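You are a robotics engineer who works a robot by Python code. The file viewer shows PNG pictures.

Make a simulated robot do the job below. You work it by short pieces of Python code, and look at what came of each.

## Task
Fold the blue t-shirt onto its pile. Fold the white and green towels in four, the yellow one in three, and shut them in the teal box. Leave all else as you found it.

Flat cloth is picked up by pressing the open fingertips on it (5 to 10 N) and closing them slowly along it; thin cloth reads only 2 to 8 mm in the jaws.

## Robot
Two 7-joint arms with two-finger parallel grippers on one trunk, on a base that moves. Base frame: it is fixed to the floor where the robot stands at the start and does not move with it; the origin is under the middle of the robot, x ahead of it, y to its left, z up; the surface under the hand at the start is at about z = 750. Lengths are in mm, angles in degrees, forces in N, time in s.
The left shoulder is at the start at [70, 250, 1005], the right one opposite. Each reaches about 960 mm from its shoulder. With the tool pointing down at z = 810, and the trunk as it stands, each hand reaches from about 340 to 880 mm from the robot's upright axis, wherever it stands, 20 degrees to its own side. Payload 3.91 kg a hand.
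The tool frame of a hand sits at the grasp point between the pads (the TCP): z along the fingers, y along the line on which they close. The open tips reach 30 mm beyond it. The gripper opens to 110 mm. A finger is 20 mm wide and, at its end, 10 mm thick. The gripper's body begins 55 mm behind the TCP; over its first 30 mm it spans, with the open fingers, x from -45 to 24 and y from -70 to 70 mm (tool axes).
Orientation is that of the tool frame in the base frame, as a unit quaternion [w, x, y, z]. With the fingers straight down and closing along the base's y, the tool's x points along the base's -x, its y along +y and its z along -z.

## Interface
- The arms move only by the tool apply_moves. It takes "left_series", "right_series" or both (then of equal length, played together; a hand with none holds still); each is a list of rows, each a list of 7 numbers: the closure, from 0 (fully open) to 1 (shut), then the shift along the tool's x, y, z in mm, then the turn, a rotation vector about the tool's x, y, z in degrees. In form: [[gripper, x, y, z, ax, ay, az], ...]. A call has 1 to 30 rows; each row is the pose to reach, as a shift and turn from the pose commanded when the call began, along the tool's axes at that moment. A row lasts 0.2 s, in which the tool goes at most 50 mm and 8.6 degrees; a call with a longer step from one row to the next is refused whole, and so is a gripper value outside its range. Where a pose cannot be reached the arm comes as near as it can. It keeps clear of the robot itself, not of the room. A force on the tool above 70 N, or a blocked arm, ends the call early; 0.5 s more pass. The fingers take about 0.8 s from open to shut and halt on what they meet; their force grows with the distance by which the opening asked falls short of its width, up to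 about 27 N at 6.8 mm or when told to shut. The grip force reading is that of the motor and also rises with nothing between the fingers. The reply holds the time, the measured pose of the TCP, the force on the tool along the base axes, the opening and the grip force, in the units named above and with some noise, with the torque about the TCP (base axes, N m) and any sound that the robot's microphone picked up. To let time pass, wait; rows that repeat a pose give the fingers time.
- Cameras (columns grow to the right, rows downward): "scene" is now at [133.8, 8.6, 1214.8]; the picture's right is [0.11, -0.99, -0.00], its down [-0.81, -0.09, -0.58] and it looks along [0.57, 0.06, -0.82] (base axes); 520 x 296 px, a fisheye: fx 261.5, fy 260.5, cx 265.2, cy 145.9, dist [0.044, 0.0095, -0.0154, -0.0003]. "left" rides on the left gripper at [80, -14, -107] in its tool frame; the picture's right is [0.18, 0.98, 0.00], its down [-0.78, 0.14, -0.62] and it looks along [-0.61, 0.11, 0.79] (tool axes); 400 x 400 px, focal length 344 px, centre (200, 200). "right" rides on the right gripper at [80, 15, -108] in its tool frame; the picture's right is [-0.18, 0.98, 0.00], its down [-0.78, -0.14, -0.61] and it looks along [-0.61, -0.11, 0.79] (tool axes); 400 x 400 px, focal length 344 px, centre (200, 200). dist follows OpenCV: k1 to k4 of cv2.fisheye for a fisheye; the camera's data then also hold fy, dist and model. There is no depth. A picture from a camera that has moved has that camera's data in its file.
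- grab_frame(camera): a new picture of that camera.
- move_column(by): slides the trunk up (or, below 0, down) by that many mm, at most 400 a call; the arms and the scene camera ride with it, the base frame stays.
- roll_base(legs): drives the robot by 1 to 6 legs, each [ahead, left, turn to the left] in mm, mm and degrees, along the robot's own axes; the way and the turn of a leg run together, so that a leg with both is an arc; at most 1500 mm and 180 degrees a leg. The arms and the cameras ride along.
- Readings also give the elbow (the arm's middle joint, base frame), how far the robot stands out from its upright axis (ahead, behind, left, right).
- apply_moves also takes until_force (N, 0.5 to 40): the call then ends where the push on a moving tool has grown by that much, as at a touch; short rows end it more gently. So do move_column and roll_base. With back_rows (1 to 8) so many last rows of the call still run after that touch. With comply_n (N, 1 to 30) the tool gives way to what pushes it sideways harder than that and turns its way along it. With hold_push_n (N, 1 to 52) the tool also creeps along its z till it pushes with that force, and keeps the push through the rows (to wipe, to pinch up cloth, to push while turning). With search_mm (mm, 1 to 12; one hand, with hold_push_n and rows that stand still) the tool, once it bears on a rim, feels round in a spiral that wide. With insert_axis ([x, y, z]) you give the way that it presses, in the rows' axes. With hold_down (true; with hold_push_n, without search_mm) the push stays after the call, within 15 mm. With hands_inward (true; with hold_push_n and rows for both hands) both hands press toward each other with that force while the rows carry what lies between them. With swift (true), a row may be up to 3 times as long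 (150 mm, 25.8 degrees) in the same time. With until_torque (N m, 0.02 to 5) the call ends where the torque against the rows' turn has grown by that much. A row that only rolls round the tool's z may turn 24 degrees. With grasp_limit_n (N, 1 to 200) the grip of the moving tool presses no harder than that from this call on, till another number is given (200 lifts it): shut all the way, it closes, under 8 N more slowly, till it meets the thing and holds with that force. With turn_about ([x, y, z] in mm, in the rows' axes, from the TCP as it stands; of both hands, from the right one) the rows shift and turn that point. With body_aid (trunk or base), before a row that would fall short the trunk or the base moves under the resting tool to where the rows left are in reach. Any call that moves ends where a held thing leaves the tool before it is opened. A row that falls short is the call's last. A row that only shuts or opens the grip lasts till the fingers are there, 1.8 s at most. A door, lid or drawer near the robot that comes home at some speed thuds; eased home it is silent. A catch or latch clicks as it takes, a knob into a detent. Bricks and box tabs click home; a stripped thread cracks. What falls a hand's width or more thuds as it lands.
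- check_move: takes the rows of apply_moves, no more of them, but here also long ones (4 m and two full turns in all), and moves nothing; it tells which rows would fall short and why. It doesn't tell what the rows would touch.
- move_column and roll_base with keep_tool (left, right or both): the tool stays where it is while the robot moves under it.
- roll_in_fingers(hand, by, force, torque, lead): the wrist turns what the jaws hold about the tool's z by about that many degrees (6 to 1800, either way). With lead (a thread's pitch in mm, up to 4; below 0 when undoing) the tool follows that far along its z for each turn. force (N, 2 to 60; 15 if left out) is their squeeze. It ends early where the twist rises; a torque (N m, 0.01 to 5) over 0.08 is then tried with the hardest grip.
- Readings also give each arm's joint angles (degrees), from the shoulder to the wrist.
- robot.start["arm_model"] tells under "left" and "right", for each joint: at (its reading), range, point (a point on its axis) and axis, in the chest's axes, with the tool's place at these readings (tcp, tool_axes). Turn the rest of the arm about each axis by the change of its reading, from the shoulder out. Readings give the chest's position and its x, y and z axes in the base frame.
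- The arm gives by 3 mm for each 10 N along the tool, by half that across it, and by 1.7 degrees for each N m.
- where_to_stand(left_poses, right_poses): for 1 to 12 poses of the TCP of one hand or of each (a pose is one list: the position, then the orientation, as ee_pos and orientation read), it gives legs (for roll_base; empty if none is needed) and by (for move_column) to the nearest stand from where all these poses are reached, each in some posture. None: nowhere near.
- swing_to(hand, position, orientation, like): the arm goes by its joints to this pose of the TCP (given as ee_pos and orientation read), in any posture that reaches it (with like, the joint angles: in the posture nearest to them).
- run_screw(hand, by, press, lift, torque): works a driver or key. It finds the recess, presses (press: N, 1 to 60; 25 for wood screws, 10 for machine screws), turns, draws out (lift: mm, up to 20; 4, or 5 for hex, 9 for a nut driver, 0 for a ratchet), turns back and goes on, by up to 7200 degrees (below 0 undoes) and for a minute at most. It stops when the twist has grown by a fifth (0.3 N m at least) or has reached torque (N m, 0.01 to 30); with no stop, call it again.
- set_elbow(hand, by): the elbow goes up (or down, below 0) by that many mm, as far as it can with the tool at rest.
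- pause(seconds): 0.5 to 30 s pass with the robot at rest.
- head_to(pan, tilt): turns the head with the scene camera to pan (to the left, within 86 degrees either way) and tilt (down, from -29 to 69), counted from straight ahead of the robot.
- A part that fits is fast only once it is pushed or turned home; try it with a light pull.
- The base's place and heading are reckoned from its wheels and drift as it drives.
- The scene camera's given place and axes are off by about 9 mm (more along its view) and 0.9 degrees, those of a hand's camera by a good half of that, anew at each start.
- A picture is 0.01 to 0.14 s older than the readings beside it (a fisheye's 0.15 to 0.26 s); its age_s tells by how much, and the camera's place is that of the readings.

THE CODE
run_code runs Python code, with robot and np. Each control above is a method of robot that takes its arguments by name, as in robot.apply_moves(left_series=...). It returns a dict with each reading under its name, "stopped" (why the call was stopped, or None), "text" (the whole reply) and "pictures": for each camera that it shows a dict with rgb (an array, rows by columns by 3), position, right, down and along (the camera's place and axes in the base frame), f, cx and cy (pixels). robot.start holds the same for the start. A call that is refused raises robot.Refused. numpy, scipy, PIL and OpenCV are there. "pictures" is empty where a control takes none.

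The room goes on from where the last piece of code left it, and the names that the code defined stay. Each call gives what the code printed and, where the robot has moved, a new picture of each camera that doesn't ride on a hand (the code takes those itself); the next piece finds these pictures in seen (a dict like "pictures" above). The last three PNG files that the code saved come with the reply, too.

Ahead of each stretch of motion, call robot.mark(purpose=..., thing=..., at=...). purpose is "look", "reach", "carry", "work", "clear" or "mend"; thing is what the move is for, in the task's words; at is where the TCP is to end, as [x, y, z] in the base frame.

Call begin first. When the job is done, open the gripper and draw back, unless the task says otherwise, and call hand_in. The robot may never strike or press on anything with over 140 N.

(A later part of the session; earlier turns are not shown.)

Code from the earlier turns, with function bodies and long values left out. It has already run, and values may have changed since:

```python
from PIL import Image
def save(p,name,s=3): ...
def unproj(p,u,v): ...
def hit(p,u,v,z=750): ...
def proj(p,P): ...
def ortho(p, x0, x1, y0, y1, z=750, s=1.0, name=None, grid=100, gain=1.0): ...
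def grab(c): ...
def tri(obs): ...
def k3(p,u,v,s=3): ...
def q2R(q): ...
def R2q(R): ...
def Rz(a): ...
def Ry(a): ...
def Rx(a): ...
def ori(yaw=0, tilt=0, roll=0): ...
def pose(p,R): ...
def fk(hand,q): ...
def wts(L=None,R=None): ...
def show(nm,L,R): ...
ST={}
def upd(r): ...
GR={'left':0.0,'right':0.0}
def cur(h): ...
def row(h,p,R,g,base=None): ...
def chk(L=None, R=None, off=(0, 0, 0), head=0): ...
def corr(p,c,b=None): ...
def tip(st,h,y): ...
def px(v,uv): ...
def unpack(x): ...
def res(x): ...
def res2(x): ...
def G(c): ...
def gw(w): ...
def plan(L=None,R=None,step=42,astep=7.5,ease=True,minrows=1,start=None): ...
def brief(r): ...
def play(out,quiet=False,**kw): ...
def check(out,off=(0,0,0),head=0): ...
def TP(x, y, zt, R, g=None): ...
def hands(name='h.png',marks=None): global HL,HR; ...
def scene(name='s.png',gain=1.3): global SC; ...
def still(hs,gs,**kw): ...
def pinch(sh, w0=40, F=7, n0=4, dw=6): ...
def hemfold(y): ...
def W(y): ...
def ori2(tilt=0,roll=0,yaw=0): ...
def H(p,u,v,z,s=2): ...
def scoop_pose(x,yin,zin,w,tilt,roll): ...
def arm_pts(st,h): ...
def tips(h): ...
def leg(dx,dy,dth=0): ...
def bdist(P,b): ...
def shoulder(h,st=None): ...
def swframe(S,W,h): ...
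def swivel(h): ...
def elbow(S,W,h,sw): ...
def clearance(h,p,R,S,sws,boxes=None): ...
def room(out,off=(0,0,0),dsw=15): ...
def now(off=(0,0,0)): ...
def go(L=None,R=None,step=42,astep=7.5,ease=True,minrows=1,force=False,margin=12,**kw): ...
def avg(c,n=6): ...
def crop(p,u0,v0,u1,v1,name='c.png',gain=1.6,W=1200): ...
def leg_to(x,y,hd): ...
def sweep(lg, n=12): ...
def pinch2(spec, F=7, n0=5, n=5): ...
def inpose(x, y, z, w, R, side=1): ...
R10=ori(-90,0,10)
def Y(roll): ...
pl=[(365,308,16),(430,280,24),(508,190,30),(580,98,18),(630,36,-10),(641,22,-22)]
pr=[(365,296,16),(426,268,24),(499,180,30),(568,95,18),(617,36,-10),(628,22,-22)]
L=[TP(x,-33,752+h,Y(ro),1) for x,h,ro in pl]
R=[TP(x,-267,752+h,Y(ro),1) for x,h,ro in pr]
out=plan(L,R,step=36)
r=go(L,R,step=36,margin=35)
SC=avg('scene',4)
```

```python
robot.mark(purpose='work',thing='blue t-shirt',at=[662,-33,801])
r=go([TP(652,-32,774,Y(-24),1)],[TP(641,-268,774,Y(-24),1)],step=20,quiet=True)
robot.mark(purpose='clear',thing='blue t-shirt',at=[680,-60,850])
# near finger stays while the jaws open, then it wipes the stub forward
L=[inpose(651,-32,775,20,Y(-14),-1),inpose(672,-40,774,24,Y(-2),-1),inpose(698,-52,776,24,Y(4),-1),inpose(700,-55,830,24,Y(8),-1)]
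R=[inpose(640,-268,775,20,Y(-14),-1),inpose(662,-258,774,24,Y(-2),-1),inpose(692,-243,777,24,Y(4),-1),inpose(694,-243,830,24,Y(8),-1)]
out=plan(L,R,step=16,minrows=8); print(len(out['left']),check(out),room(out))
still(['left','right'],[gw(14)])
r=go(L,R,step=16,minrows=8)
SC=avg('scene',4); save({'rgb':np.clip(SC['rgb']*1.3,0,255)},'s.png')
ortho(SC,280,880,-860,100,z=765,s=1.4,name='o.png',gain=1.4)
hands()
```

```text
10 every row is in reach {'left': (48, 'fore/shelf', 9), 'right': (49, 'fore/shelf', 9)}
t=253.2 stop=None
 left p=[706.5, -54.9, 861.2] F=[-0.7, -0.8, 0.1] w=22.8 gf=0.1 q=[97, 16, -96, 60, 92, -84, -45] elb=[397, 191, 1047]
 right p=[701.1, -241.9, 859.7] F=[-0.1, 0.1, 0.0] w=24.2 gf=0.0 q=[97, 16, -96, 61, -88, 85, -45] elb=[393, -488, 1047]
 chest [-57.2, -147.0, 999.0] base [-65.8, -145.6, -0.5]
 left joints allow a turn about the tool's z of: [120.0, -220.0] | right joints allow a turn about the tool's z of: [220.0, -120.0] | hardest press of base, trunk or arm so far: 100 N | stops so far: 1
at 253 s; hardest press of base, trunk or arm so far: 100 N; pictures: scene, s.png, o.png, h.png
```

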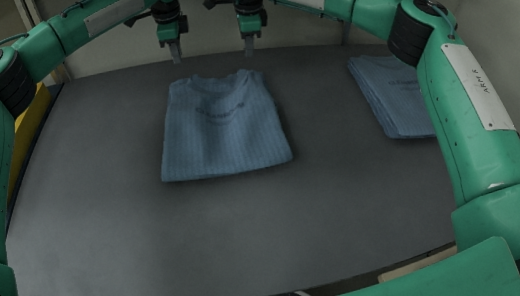

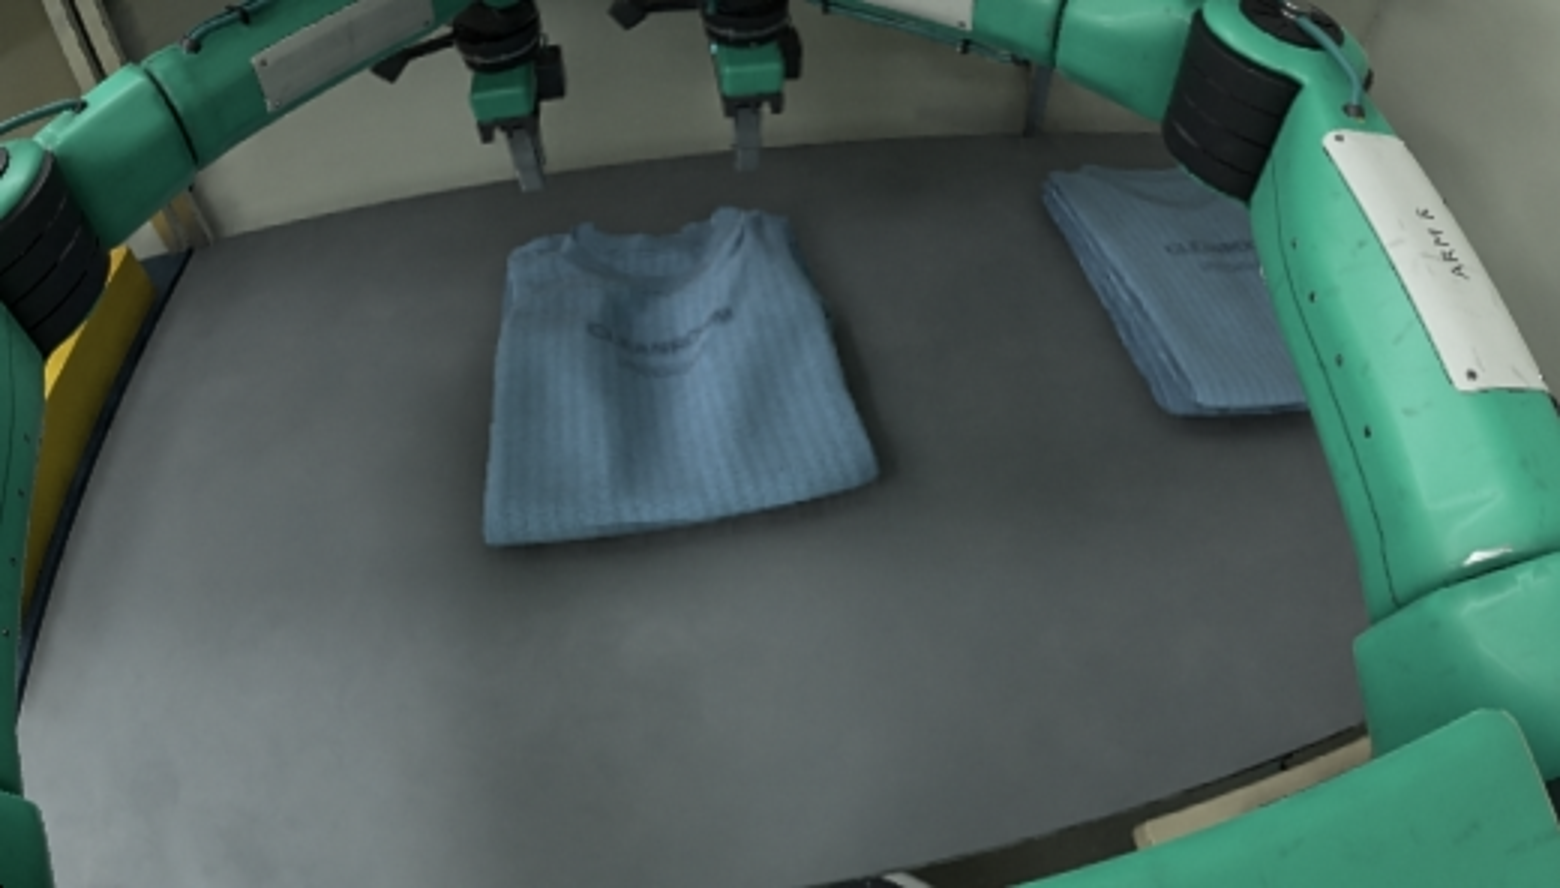

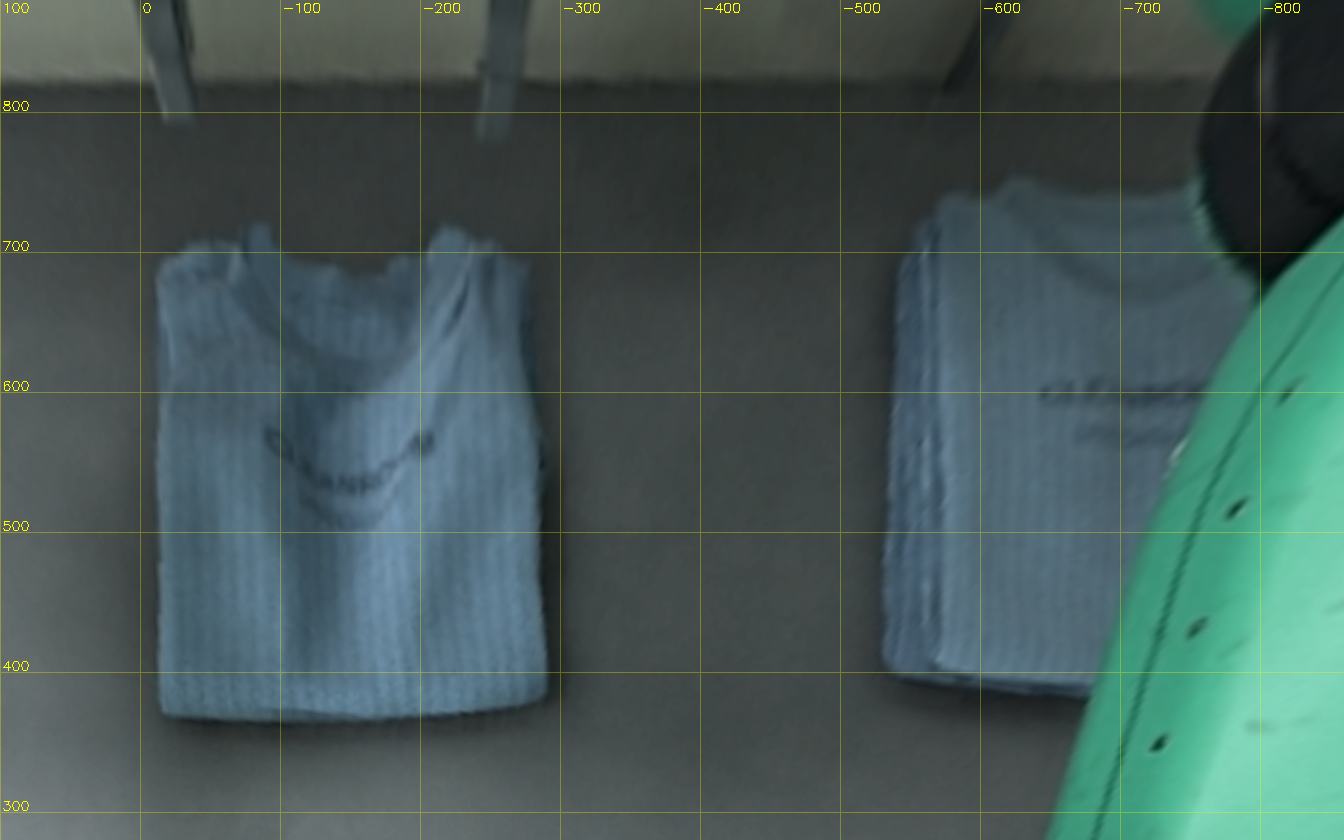

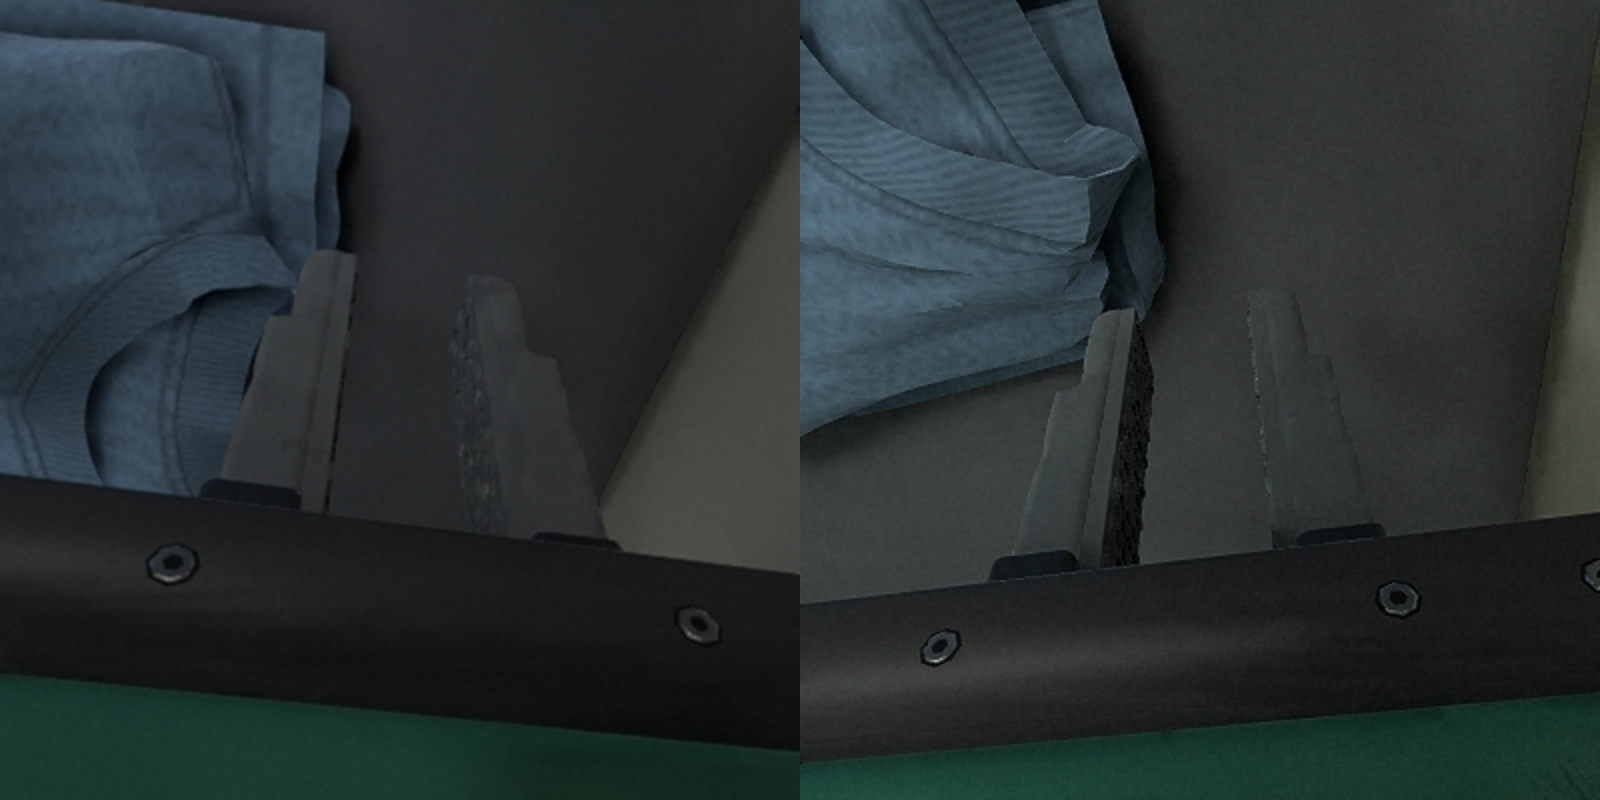

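```python
b0=np.array(ST['robot x, y, heading'])
def tryb(bx,by,hd,Lp,Rp,dz=0):
    return chk(Lp,Rp,off=(bx-b0[0],by-b0[1],dz),head=hd-b0[2])
def seq(tL,tR,yL,yR):
    Lp=[];Rp=[]
    for t in np.linspace(0,1,5):
        Lp.append(TP(620,-265-505*t,765+55*min(1,2*t),ori2(tL,12*(1-t),yL*t))[:2])
        Rp.append(TP(420,-272-505*t,765+55*min(1,2*t),ori2(tR,12*(1-t),-8+(yR+8)*t))[:2])
    return Lp,Rp
Lp,Rp=seq(30,22,-10,-20)
for bx,by in((0,-100),(-20,-130),(-40,-150),(0,-130)):
  for hd in(-40,-48,-55,-62):
    print(bx,by,hd,tryb(bx,by,hd,Lp,Rp)[:330].replace('\n',' '))
```

```text
0 -100 -40 left hand would fall short: row 5 (row 5: joint 2 at its end (1 is at the shoulder); short by 90.0 mm and 3.0 degrees; no clear posture reaches the last pose from here; it does with the base 141.0 mm ahead and -141.0 to the left; with body_aid the robot looks for a place from which the rows are in reach)
0 -100 -48 left hand would fall short: row 5 (row 5: joint 4 at its end (1 is at the shoulder); short by 48.0 mm and 2.0 degrees; no clear posture reaches the last pose from here; it does with the base 200.0 mm ahead and 0.0 to the left; with body_aid the robot looks for a place from which the rows are in reach)
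0 -100 -55 left hand would fall short: row 5 (row 5: the arm is stretched; short by 11.0 mm and 0.0 degrees; no clear posture reaches the last pose from here; it does with the base 100.0 mm ahead and 0.0 to the left; it does with the tool turned by [-19.0, -18.0, -15.0] degrees about the base axes; with body_aid the robot looks for a place
0 -100 -62 every row is in reach
-20 -130 -40 left hand would fall short: row 5 (row 5: joint 2 at its end (1 is at the shoulder); short by 67.0 mm and 3.0 degrees; no clear posture reaches the last pose from here; it does with the base 141.0 mm ahead and -141.0 to the left; with body_aid the robot looks for a place from which the rows are in reach)
-20 -130 -48 left hand would fall short: row 5 (row 5: joint 4 at its end (1 is at the shoulder); short by 23.0 mm and 1.0 degrees; no clear posture reaches the last pose from here; it does with the base 71.0 mm ahead and -71.0 to the left; with body_aid the robot looks for a place from which the rows are in reach)
-20 -130 -55 every row is in reach
-20 -130 -62 every row is in reach
-40 -150 -40 left hand would fall short: row 5 (row 5: the arm is stretched; short by 55.0 mm and 2.0 degrees; no clear posture reaches the last pose from here; it does with the base 200.0 mm ahead and 0.0 to the left; with body_aid the robot looks for a place from which the rows are in reach)
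-40 -150 -48 left hand would fall short: row 5 (row 5: the arm is stretched; short by 11.0 mm and 0.0 degrees; no clear posture reaches the last pose from here; it does with the base 71.0 mm ahead and -71.0 to the left; it does with the tool turned by [-21.0, -16.0, -15.0] degrees about the base axes; with body_aid the robot looks for a plac
-40 -150 -55 every row is in reach
-40 -150 -62 every row is in reach
0 -130 -40 left hand would fall short: row 5 (row 5: joint 2 at its end (1 is at the shoulder); short by 57.0 mm and 2.0 degrees; no clear posture reaches the last pose from here; it does with the base 141.0 mm ahead and -141.0 to the left; with body_aid the robot looks for a place from which the rows are in reach)
0 -130 -48 left hand would fall short: row 5 (row 5: the arm is stretched; short by 15.0 mm and 0.0 degrees; no clear posture reaches the last pose from here; it does with the base 71.0 mm ahead and -71.0 to the left and the trunk moved by -150.0; with body_aid the robot looks for a place from which the rows are in reach)
0 -130 -55 every row is in reach
0 -130 -62 every row is in reach
at 253 s; hardest press of base, trunk or arm so far: 100 N; pictures: scene
```

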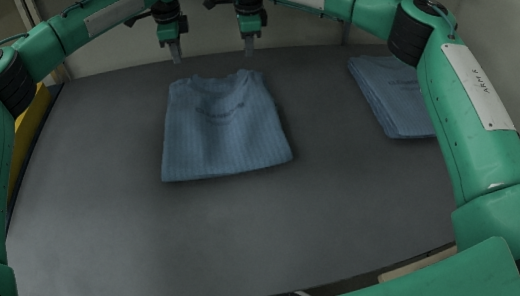

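```python
robot.mark(purpose='reach',thing='blue t-shirt',at=[605,-270,865])
OL=ori2(30,9,0); OR=ori2(22,9,-8)
L=[TP(685,-100,838,ori(-55,10,8),gw(40)),TP(620,-266,838,OL,gw(56))]
R=[TP(540,-265,840,ori(-45,10,8),gw(40)),TP(420,-272,840,OR,gw(56))]
out=plan(L,R); print(len(out['left']),check(out),room(out))
r=go(L,R,margin=25)
print(swivel('left'),swivel('right'))
r=upd(robot.roll_base(legs=[leg_to(-40,-135,-32)],keep_tool='both')); brief(r)
print(swivel('left'),swivel('right'),now())
hands()
```

```text
15 every row is in reach {'left': (41, 'fore/shelf', 3), 'right': (42, 'fore/shelf', 1)}
t=257.4 stop=None
 left p=[605.9, -269.7, 861.4] F=[-0.9, -0.6, -0.4] w=56.2 gf=0.0 q=[101, -3, -101, 75, 72, -84, 78] elb=[401, 57, 1071]
 right p=[409.0, -273.9, 865.9] F=[0.0, 0.3, 0.0] w=56.4 gf=0.1 q=[104, 43, -97, 133, -104, 80, -78] elb=[302, -658, 1071]
 chest [-58.1, -148.5, 998.2] base [-65.8, -145.6, -0.5]
 left joints allow a turn about the tool's z of: [250.0, -100.0] | right joints allow a turn about the tool's z of: [260.0, -90.0] | hardest press of base, trunk or arm so far: 100 N | stops so far: 1
15.87365156361651 8.170256578003773
t=262.4 stop=None
 left p=[605.0, -271.3, 861.2] F=[-0.6, -0.1, -0.3] w=56.2 gf=0.0 q=[106, 38, -107, 108, 72, -94, 98] elb=[545, 68, 1085]
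 right p=[407.5, -275.1, 866.1] F=[0.1, 0.2, 0.0] w=56.4 gf=0.1 q=[102, 10, -94, 114, -102, 72, -94] elb=[193, -633, 1078]
 chest [-33.3, -137.7, 998.7] base [-38.1, -134.7, -32.2]
 hardest press of base, trunk or arm so far: 100 N | stops so far: 1
14.1716647057612 10.471671981028416 {'left': (23, 'upper/shelf'), 'right': (161, 'upper/rshelf')}
at 262 s; hardest press of base, trunk or arm so far: 100 N; pictures: scene, h.png
```

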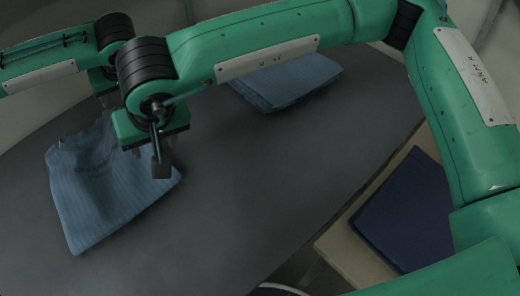

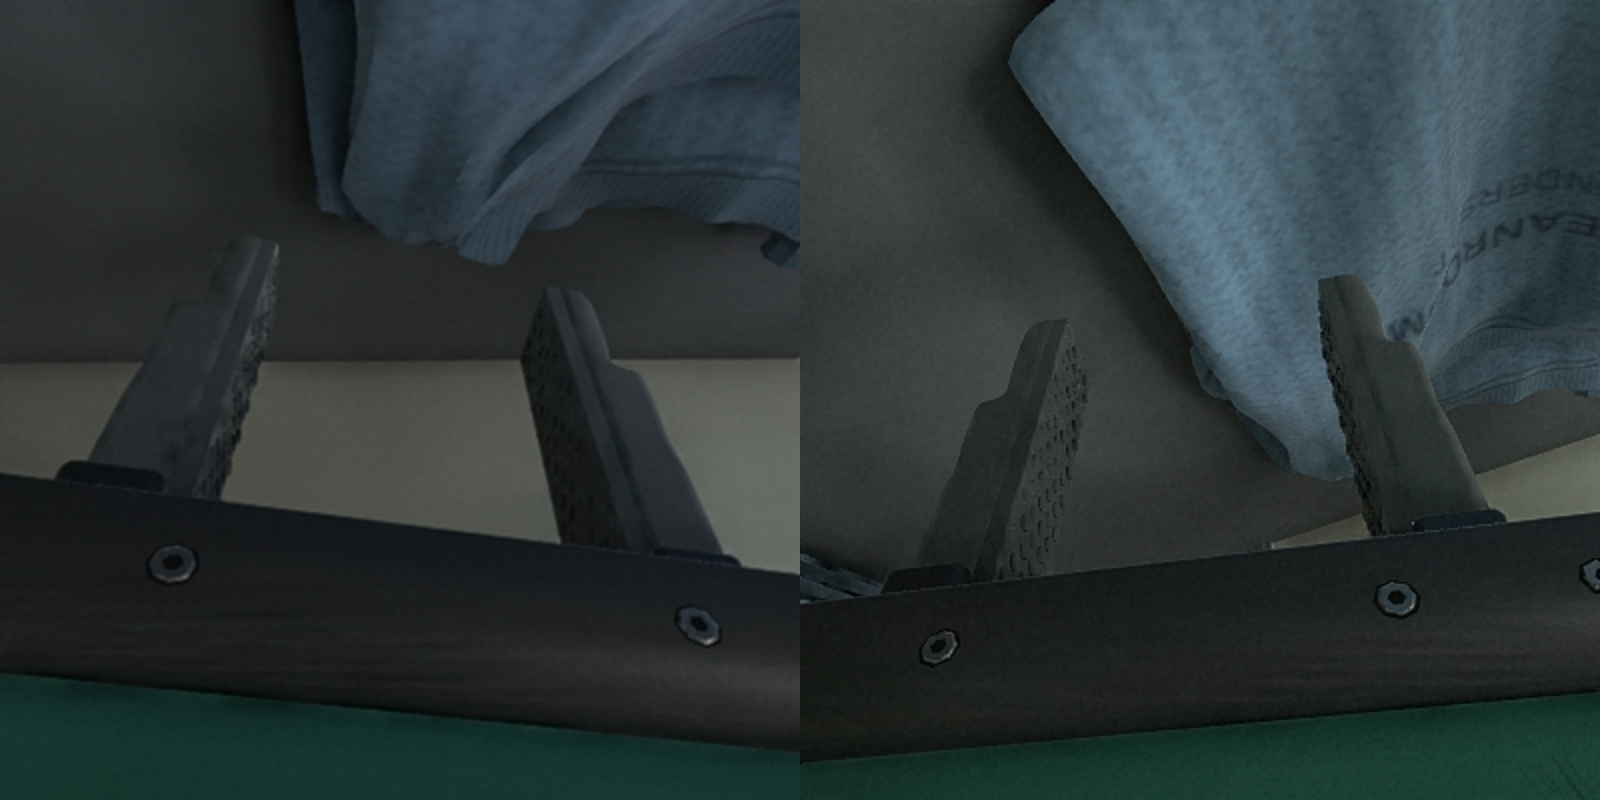

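```python
r=upd(robot.set_elbow(hand='left',by=-90)); print(ST['left_elbow'],now())
r=upd(robot.roll_base(legs=[leg_to(-20,-130,-57)],keep_tool='both')); brief(r)
print(swivel('left'),swivel('right'),now())
upd(robot.head_to(pan=30,tilt=45))
SC=avg('scene',4); save({'rgb':np.clip(SC['rgb']*1.3,0,255)},'s.png')
HL=avg('left',3);HR=avg('right',3)
a=ortho(HL,520,760,-330,-130,z=765,s=3,grid=20,gain=1.8); b=ortho(HR,330,570,-350,-150,z=765,s=3,grid=20,gain=1.5)
Image.fromarray(np.hstack([a,b])).save('a.png')
ortho(SC,280,880,-860,100,z=765,s=1.4,name='o.png',gain=1.4)
```

```text
[554.0, 70.9, 1002.0] {'left': (94, 'fore/shelf'), 'right': (161, 'upper/rshelf')}
t=267.8 stop=None
 left p=[604.5, -270.7, 860.7] F=[-0.9, 0.1, 0.1] w=56.2 gf=0.1 q=[87, 76, -82, 129, 65, -111, 101] elb=[613, 59, 996]
 right p=[407.3, -274.4, 866.2] F=[0.1, 0.1, 0.2] w=56.4 gf=0.1 q=[100, -13, -90, 101, -98, 69, -110] elb=[107, -586, 1067]
 chest [-15.9, -132.8, 998.9] base [-18.9, -130.7, -57.1]
 hardest press of base, trunk or arm so far: 100 N | stops so far: 1
-2.8063506234289166 9.226880022164556 {'left': (95, 'fore/shelf'), 'right': (190, 'hand/shelf')}
at 269 s; hardest press of base, trunk or arm so far: 100 N; pictures: scene, s.png, a.png, o.png
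```

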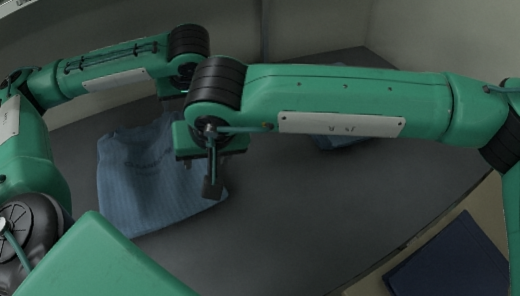

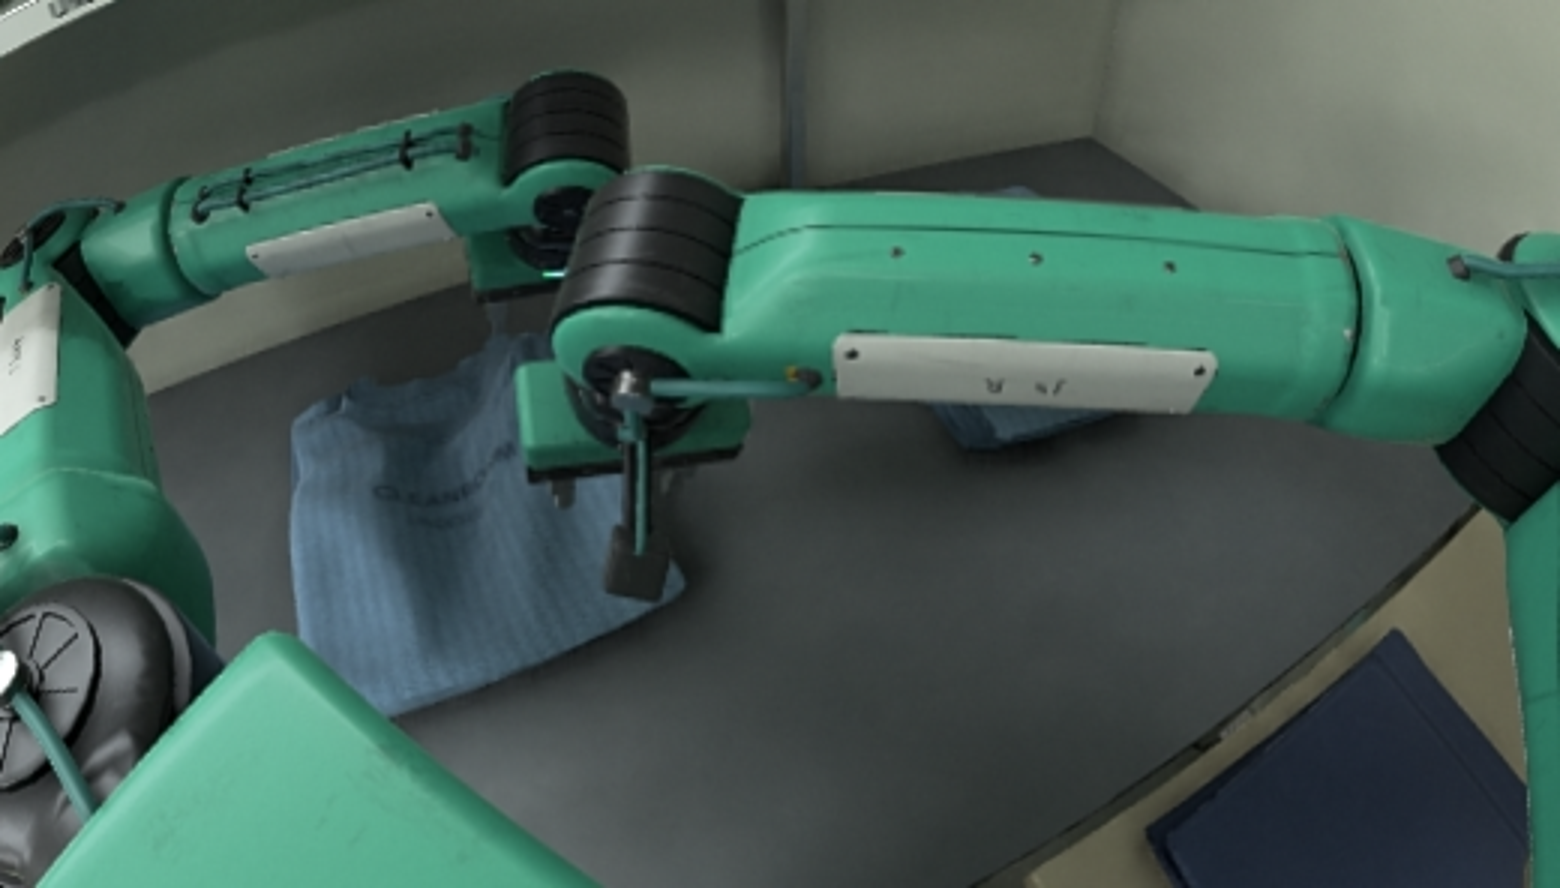

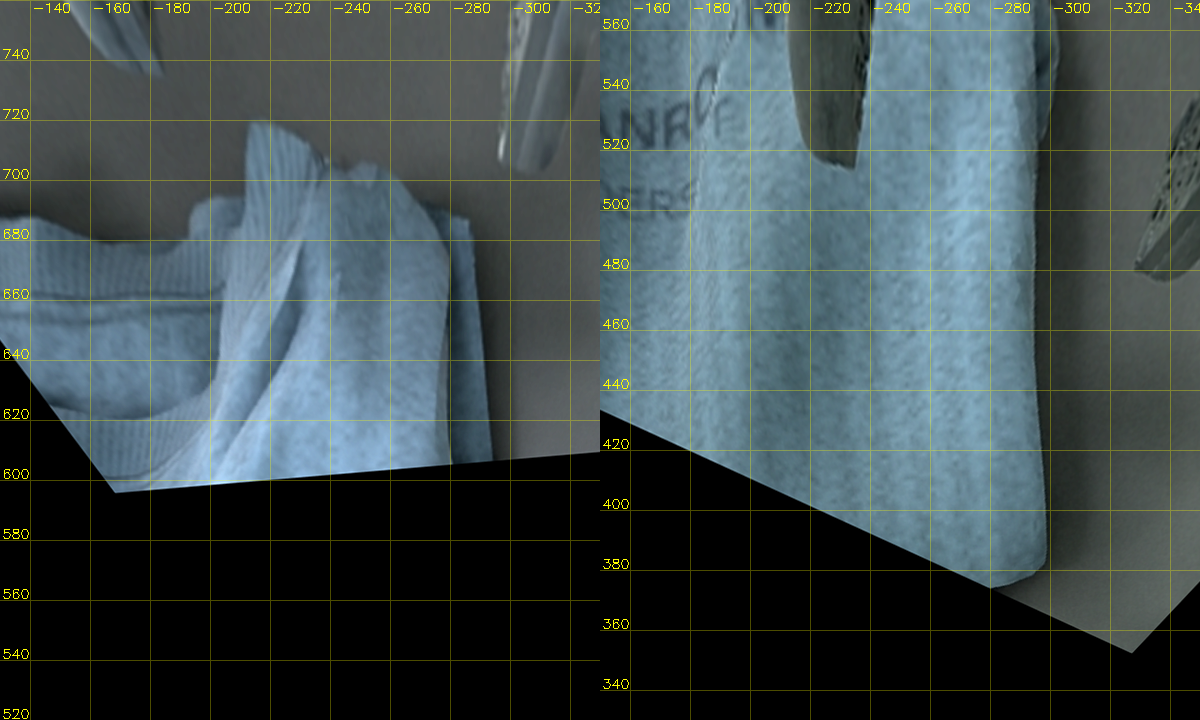

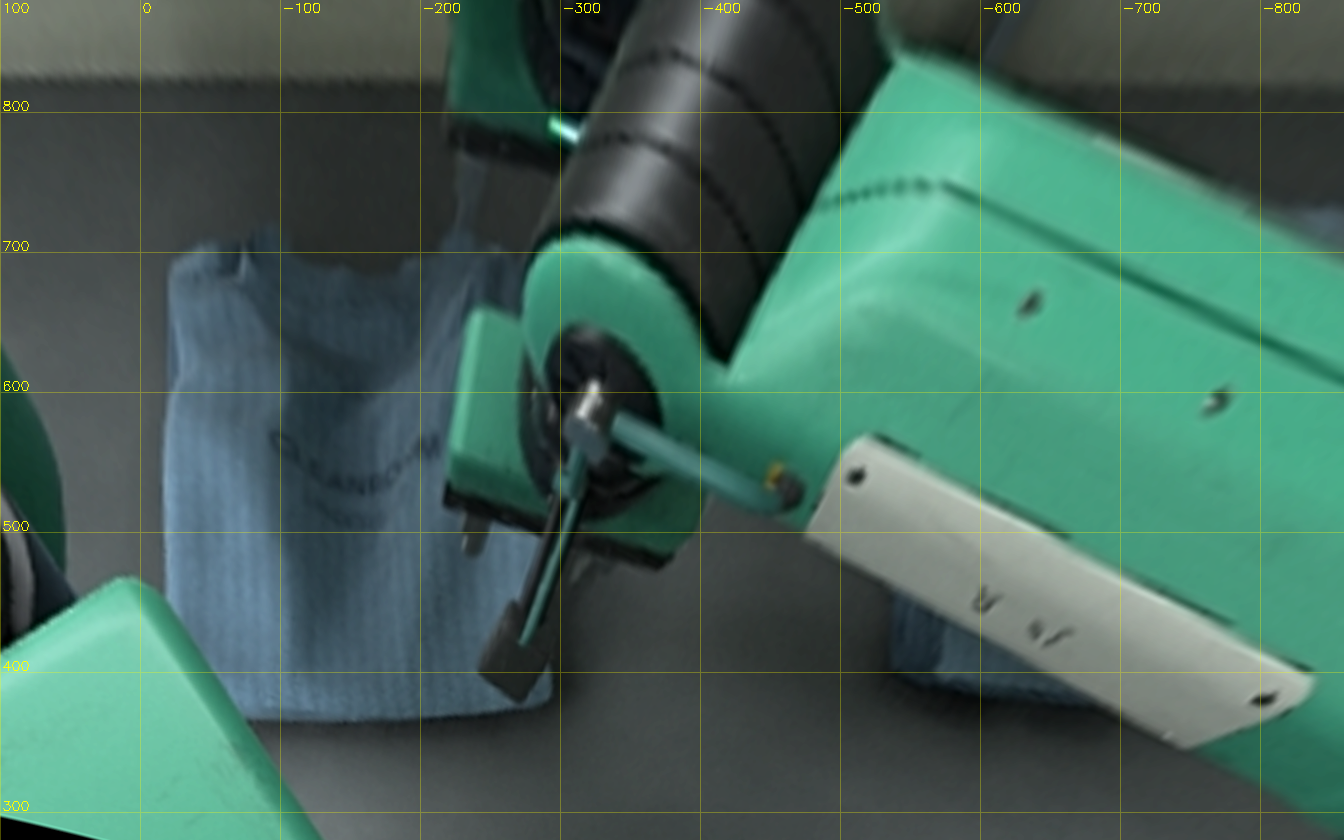

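```python
def OLf(ro,yaw=0): return ori2(28,ro,yaw)
def ORf(ro,yaw=-8): return ori2(22,ro,yaw)
PL=inpose(630,-253,773,54,OLf(8.5)); PR=inpose(425,-261,773,54,ORf(8.5))
ws=[54]*4+[46,38,30,22,14,0,0,0]
def scoop(x,y,z,Of,ws,dh=9,rmax=19,we=9,side=1):
    o=[]
    for w in ws:
        ro=min(rmax,np.degrees(np.arcsin(min(1,dh/(max(w,we)+5)))))
        p,R,_=inpose(x,y,z,max(w,we),Of(ro*side),side); o.append((p,R,gw(w)))
    return o
sl=scoop(630,-253,773,OLf,ws); sr=scoop(425,-261,773,ORf,ws)
print(chk([PL]+sl,[PR]+sr))
Lp=[TP(630+t*0,-258-525*t,775+45*min(1,2*t),ori2(28+4*t,19*(1-t),-8*t))[:2] for t in np.linspace(0,1,12)]
Rp=[TP(425+t*0,-266-525*t,775+45*min(1,2*t),ori2(22,19*(1-t),-8-10*t))[:2] for t in np.linspace(0,1,12)]
print(chk([PL]+Lp,[PR]+Rp))
```

```text
every row is in reach
every row is in reach
at 269 s; hardest press of base, trunk or arm so far: 100 N; pictures: scene
```

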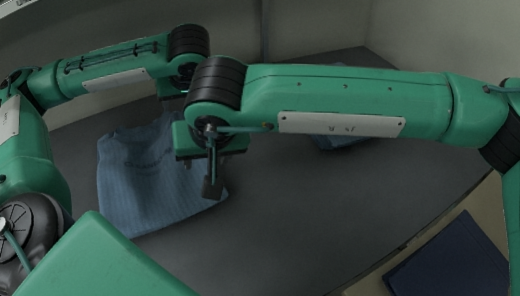

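```python
robot.mark(purpose='reach',thing='blue t-shirt',at=[616,-283,795])
r=go([PL],[PR],step=30)
print(now()); hands()
```

```text
t=271.1 stop=None
 left p=[615.6, -284.2, 795.1] F=[-0.6, 0.8, 0.8] w=53.3 gf=0.1 q=[80, 75, -85, 125, 60, -103, 103] elb=[614, 52, 980]
 right p=[408.3, -290.6, 795.2] F=[0.1, 0.3, 0.4] w=53.3 gf=0.1 q=[95, -12, -98, 101, -105, 64, -110] elb=[106, -594, 1031]
 chest [-15.9, -132.8, 998.9] base [-18.9, -130.6, -57.1]
 left joints allow a turn about the tool's z of: [280.0, -70.0] | right joints allow a turn about the tool's z of: [290.0, -60.0] | hardest press of base, trunk or arm so far: 100 N | stops so far: 1
{'left': (125, 'upper/shelf'), 'right': (206, 'upper/rshelf')}
at 271 s; hardest press of base, trunk or arm so far: 100 N; pictures: scene, h.png
```

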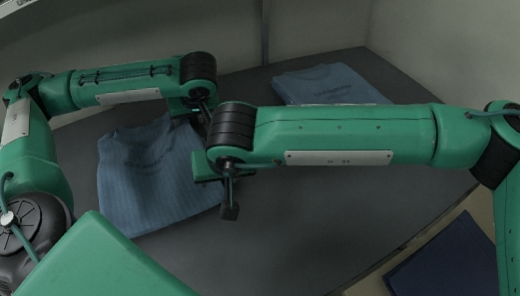

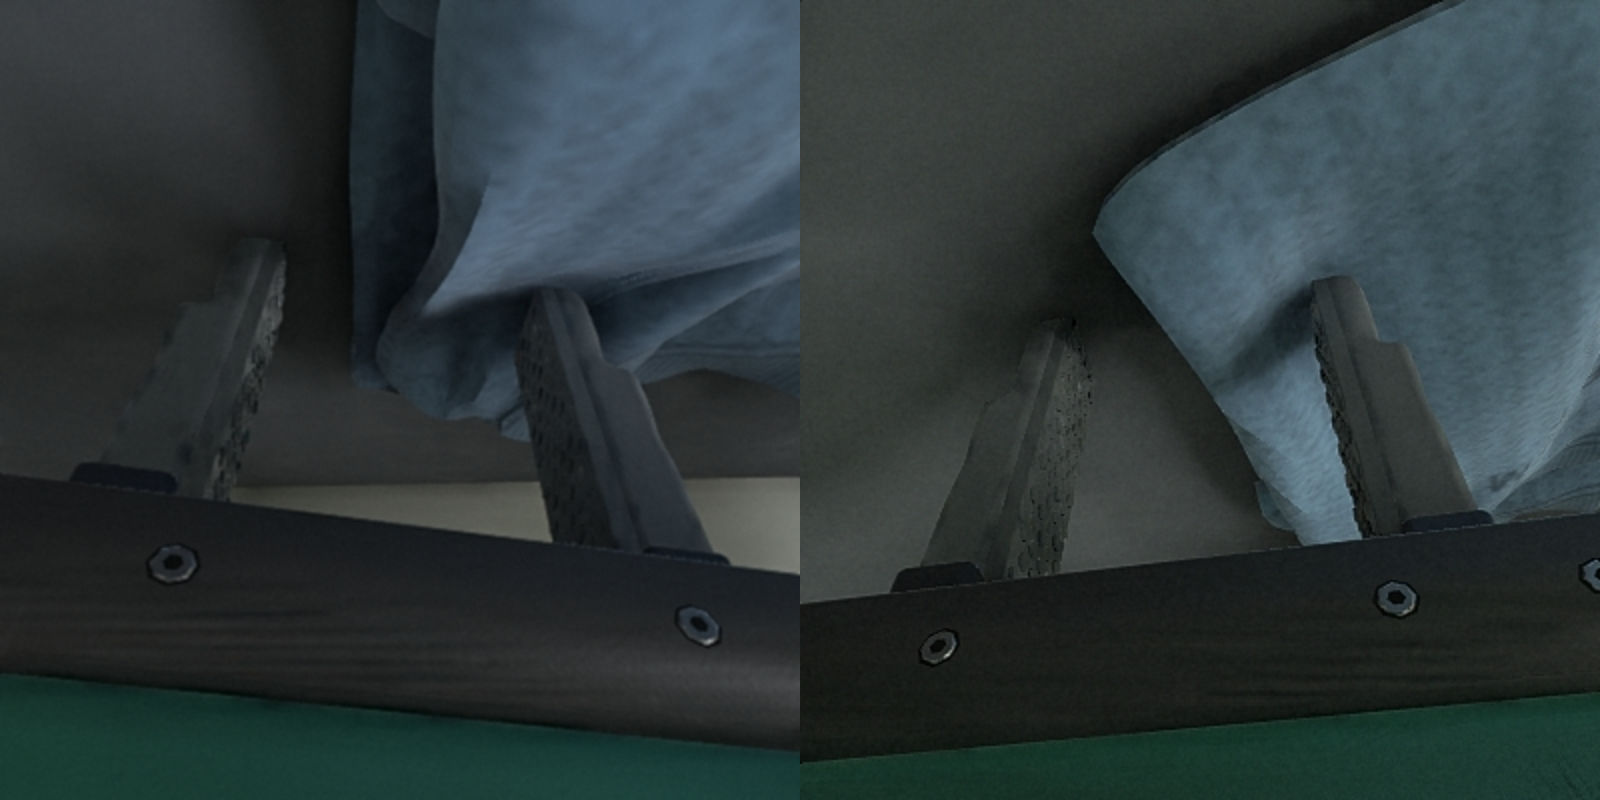

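```python
r=upd(robot.apply_moves(left_series=[row('left',*e) for e in sl],right_series=[row('right',*e) for e in sr],hold_push_n=7)); GR['left']=GR['right']=1.0
brief(r); print(tips('left'),tips('right'))
hands(); SC=avg('scene',4); ortho(SC,280,880,-900,100,z=797,s=1.4,name='o.png',gain=1.5)
```

```text
t=274.1 stop=None
 left p=[619.8, -264.2, 789.5] F=[-1.8, 0.6, 5.3] w=4.1 gf=27.0 q=[80, 73, -86, 123, 61, -111, 99] elb=[617, 40, 976]
 right p=[417.7, -271.0, 787.7] F=[0.4, -0.7, 4.5] w=8.2 gf=15.7 q=[90, -11, -96, 100, -105, 57, -110] elb=[100, -602, 994]
 chest [-16.6, -132.7, 999.0] base [-18.9, -130.6, -57.1]
 left_mean force: [-1.41, -0.19, 4.37] | right_mean force: [0.66, -0.72, 3.91] | left joints allow a turn about the tool's z of: [270.0, -70.0] | right joints allow a turn about the tool's z of: [270.0, -60.0] | hardest press of base, trunk or arm so far: 100 N | stops so far: 1
[ 633.27 -255.63  765.29] [ 429.84 -263.73  762.39]
at 274 s; hardest press of base, trunk or arm so far: 100 N; pictures: scene, h.png, o.png
```

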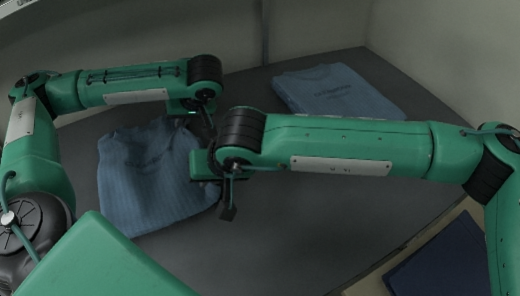

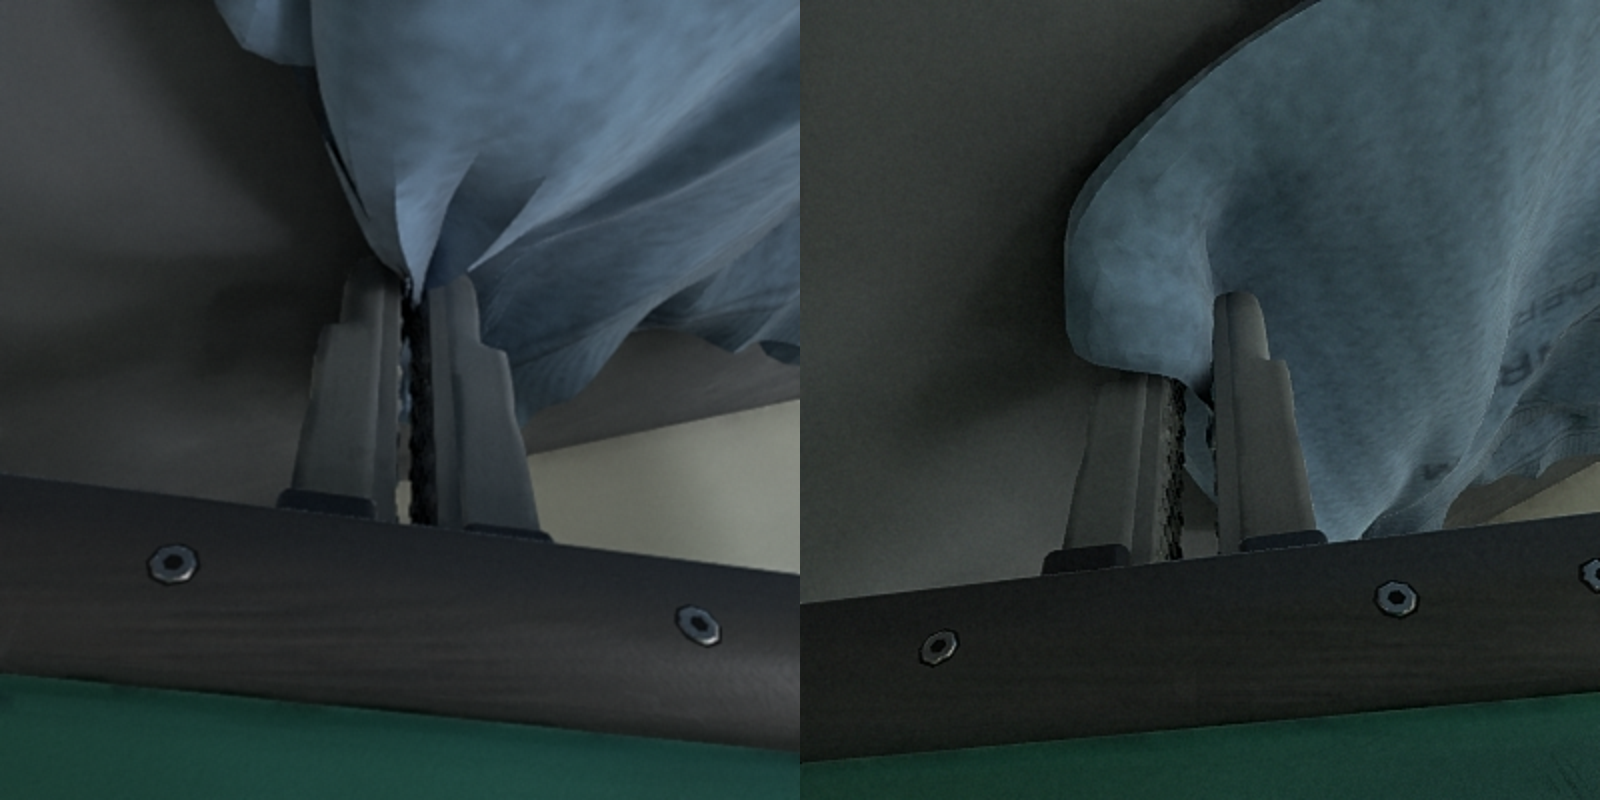

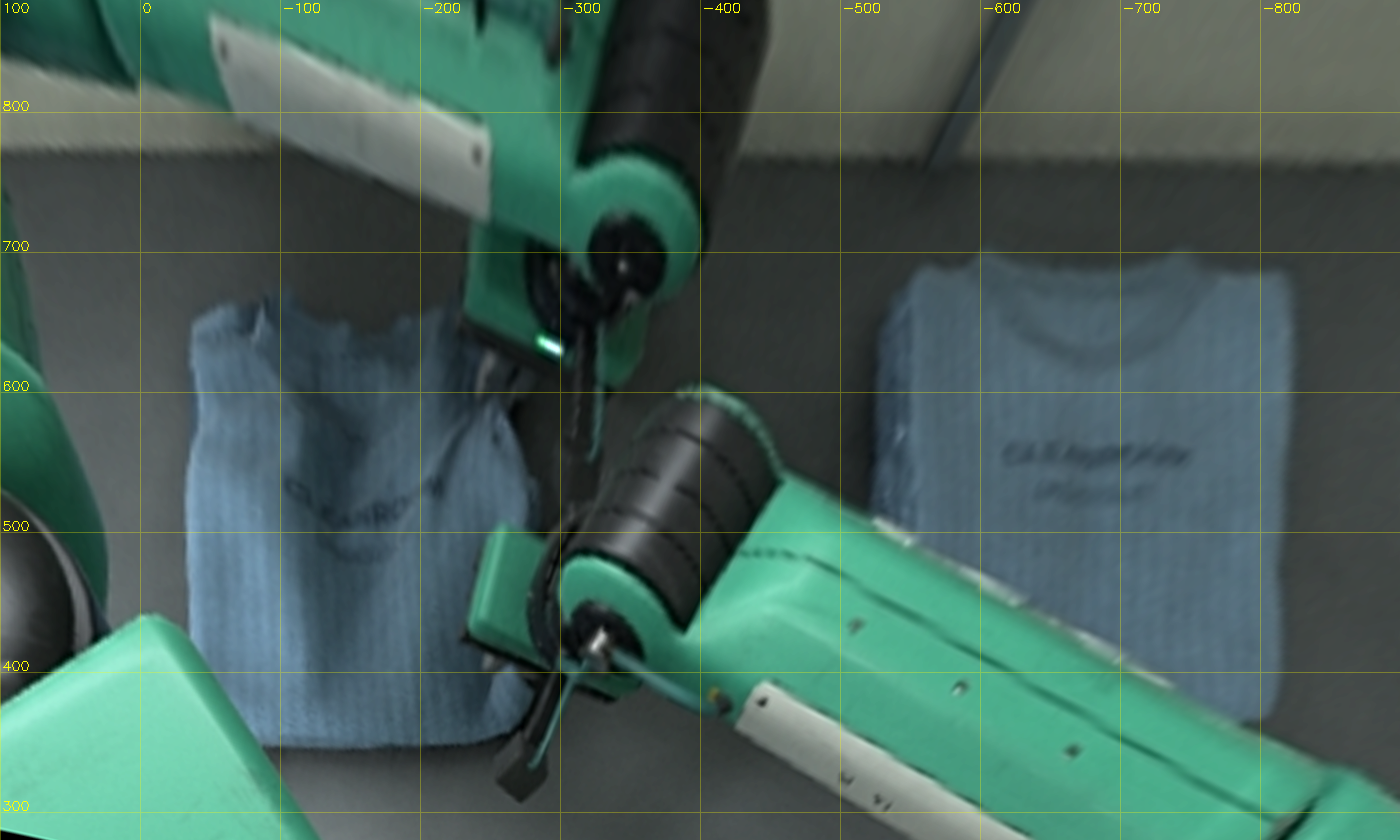

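```python
HL=avg('left',6); crop(HL,90,0,330,280,name='a.png',gain=2.4,W=1100)
crop(SC,130,80,260,200,name='b.png',gain=2.2,W=1100)
```

```text
at 274 s; hardest press of base, trunk or arm so far: 100 N; pictures: a.png, b.png
```

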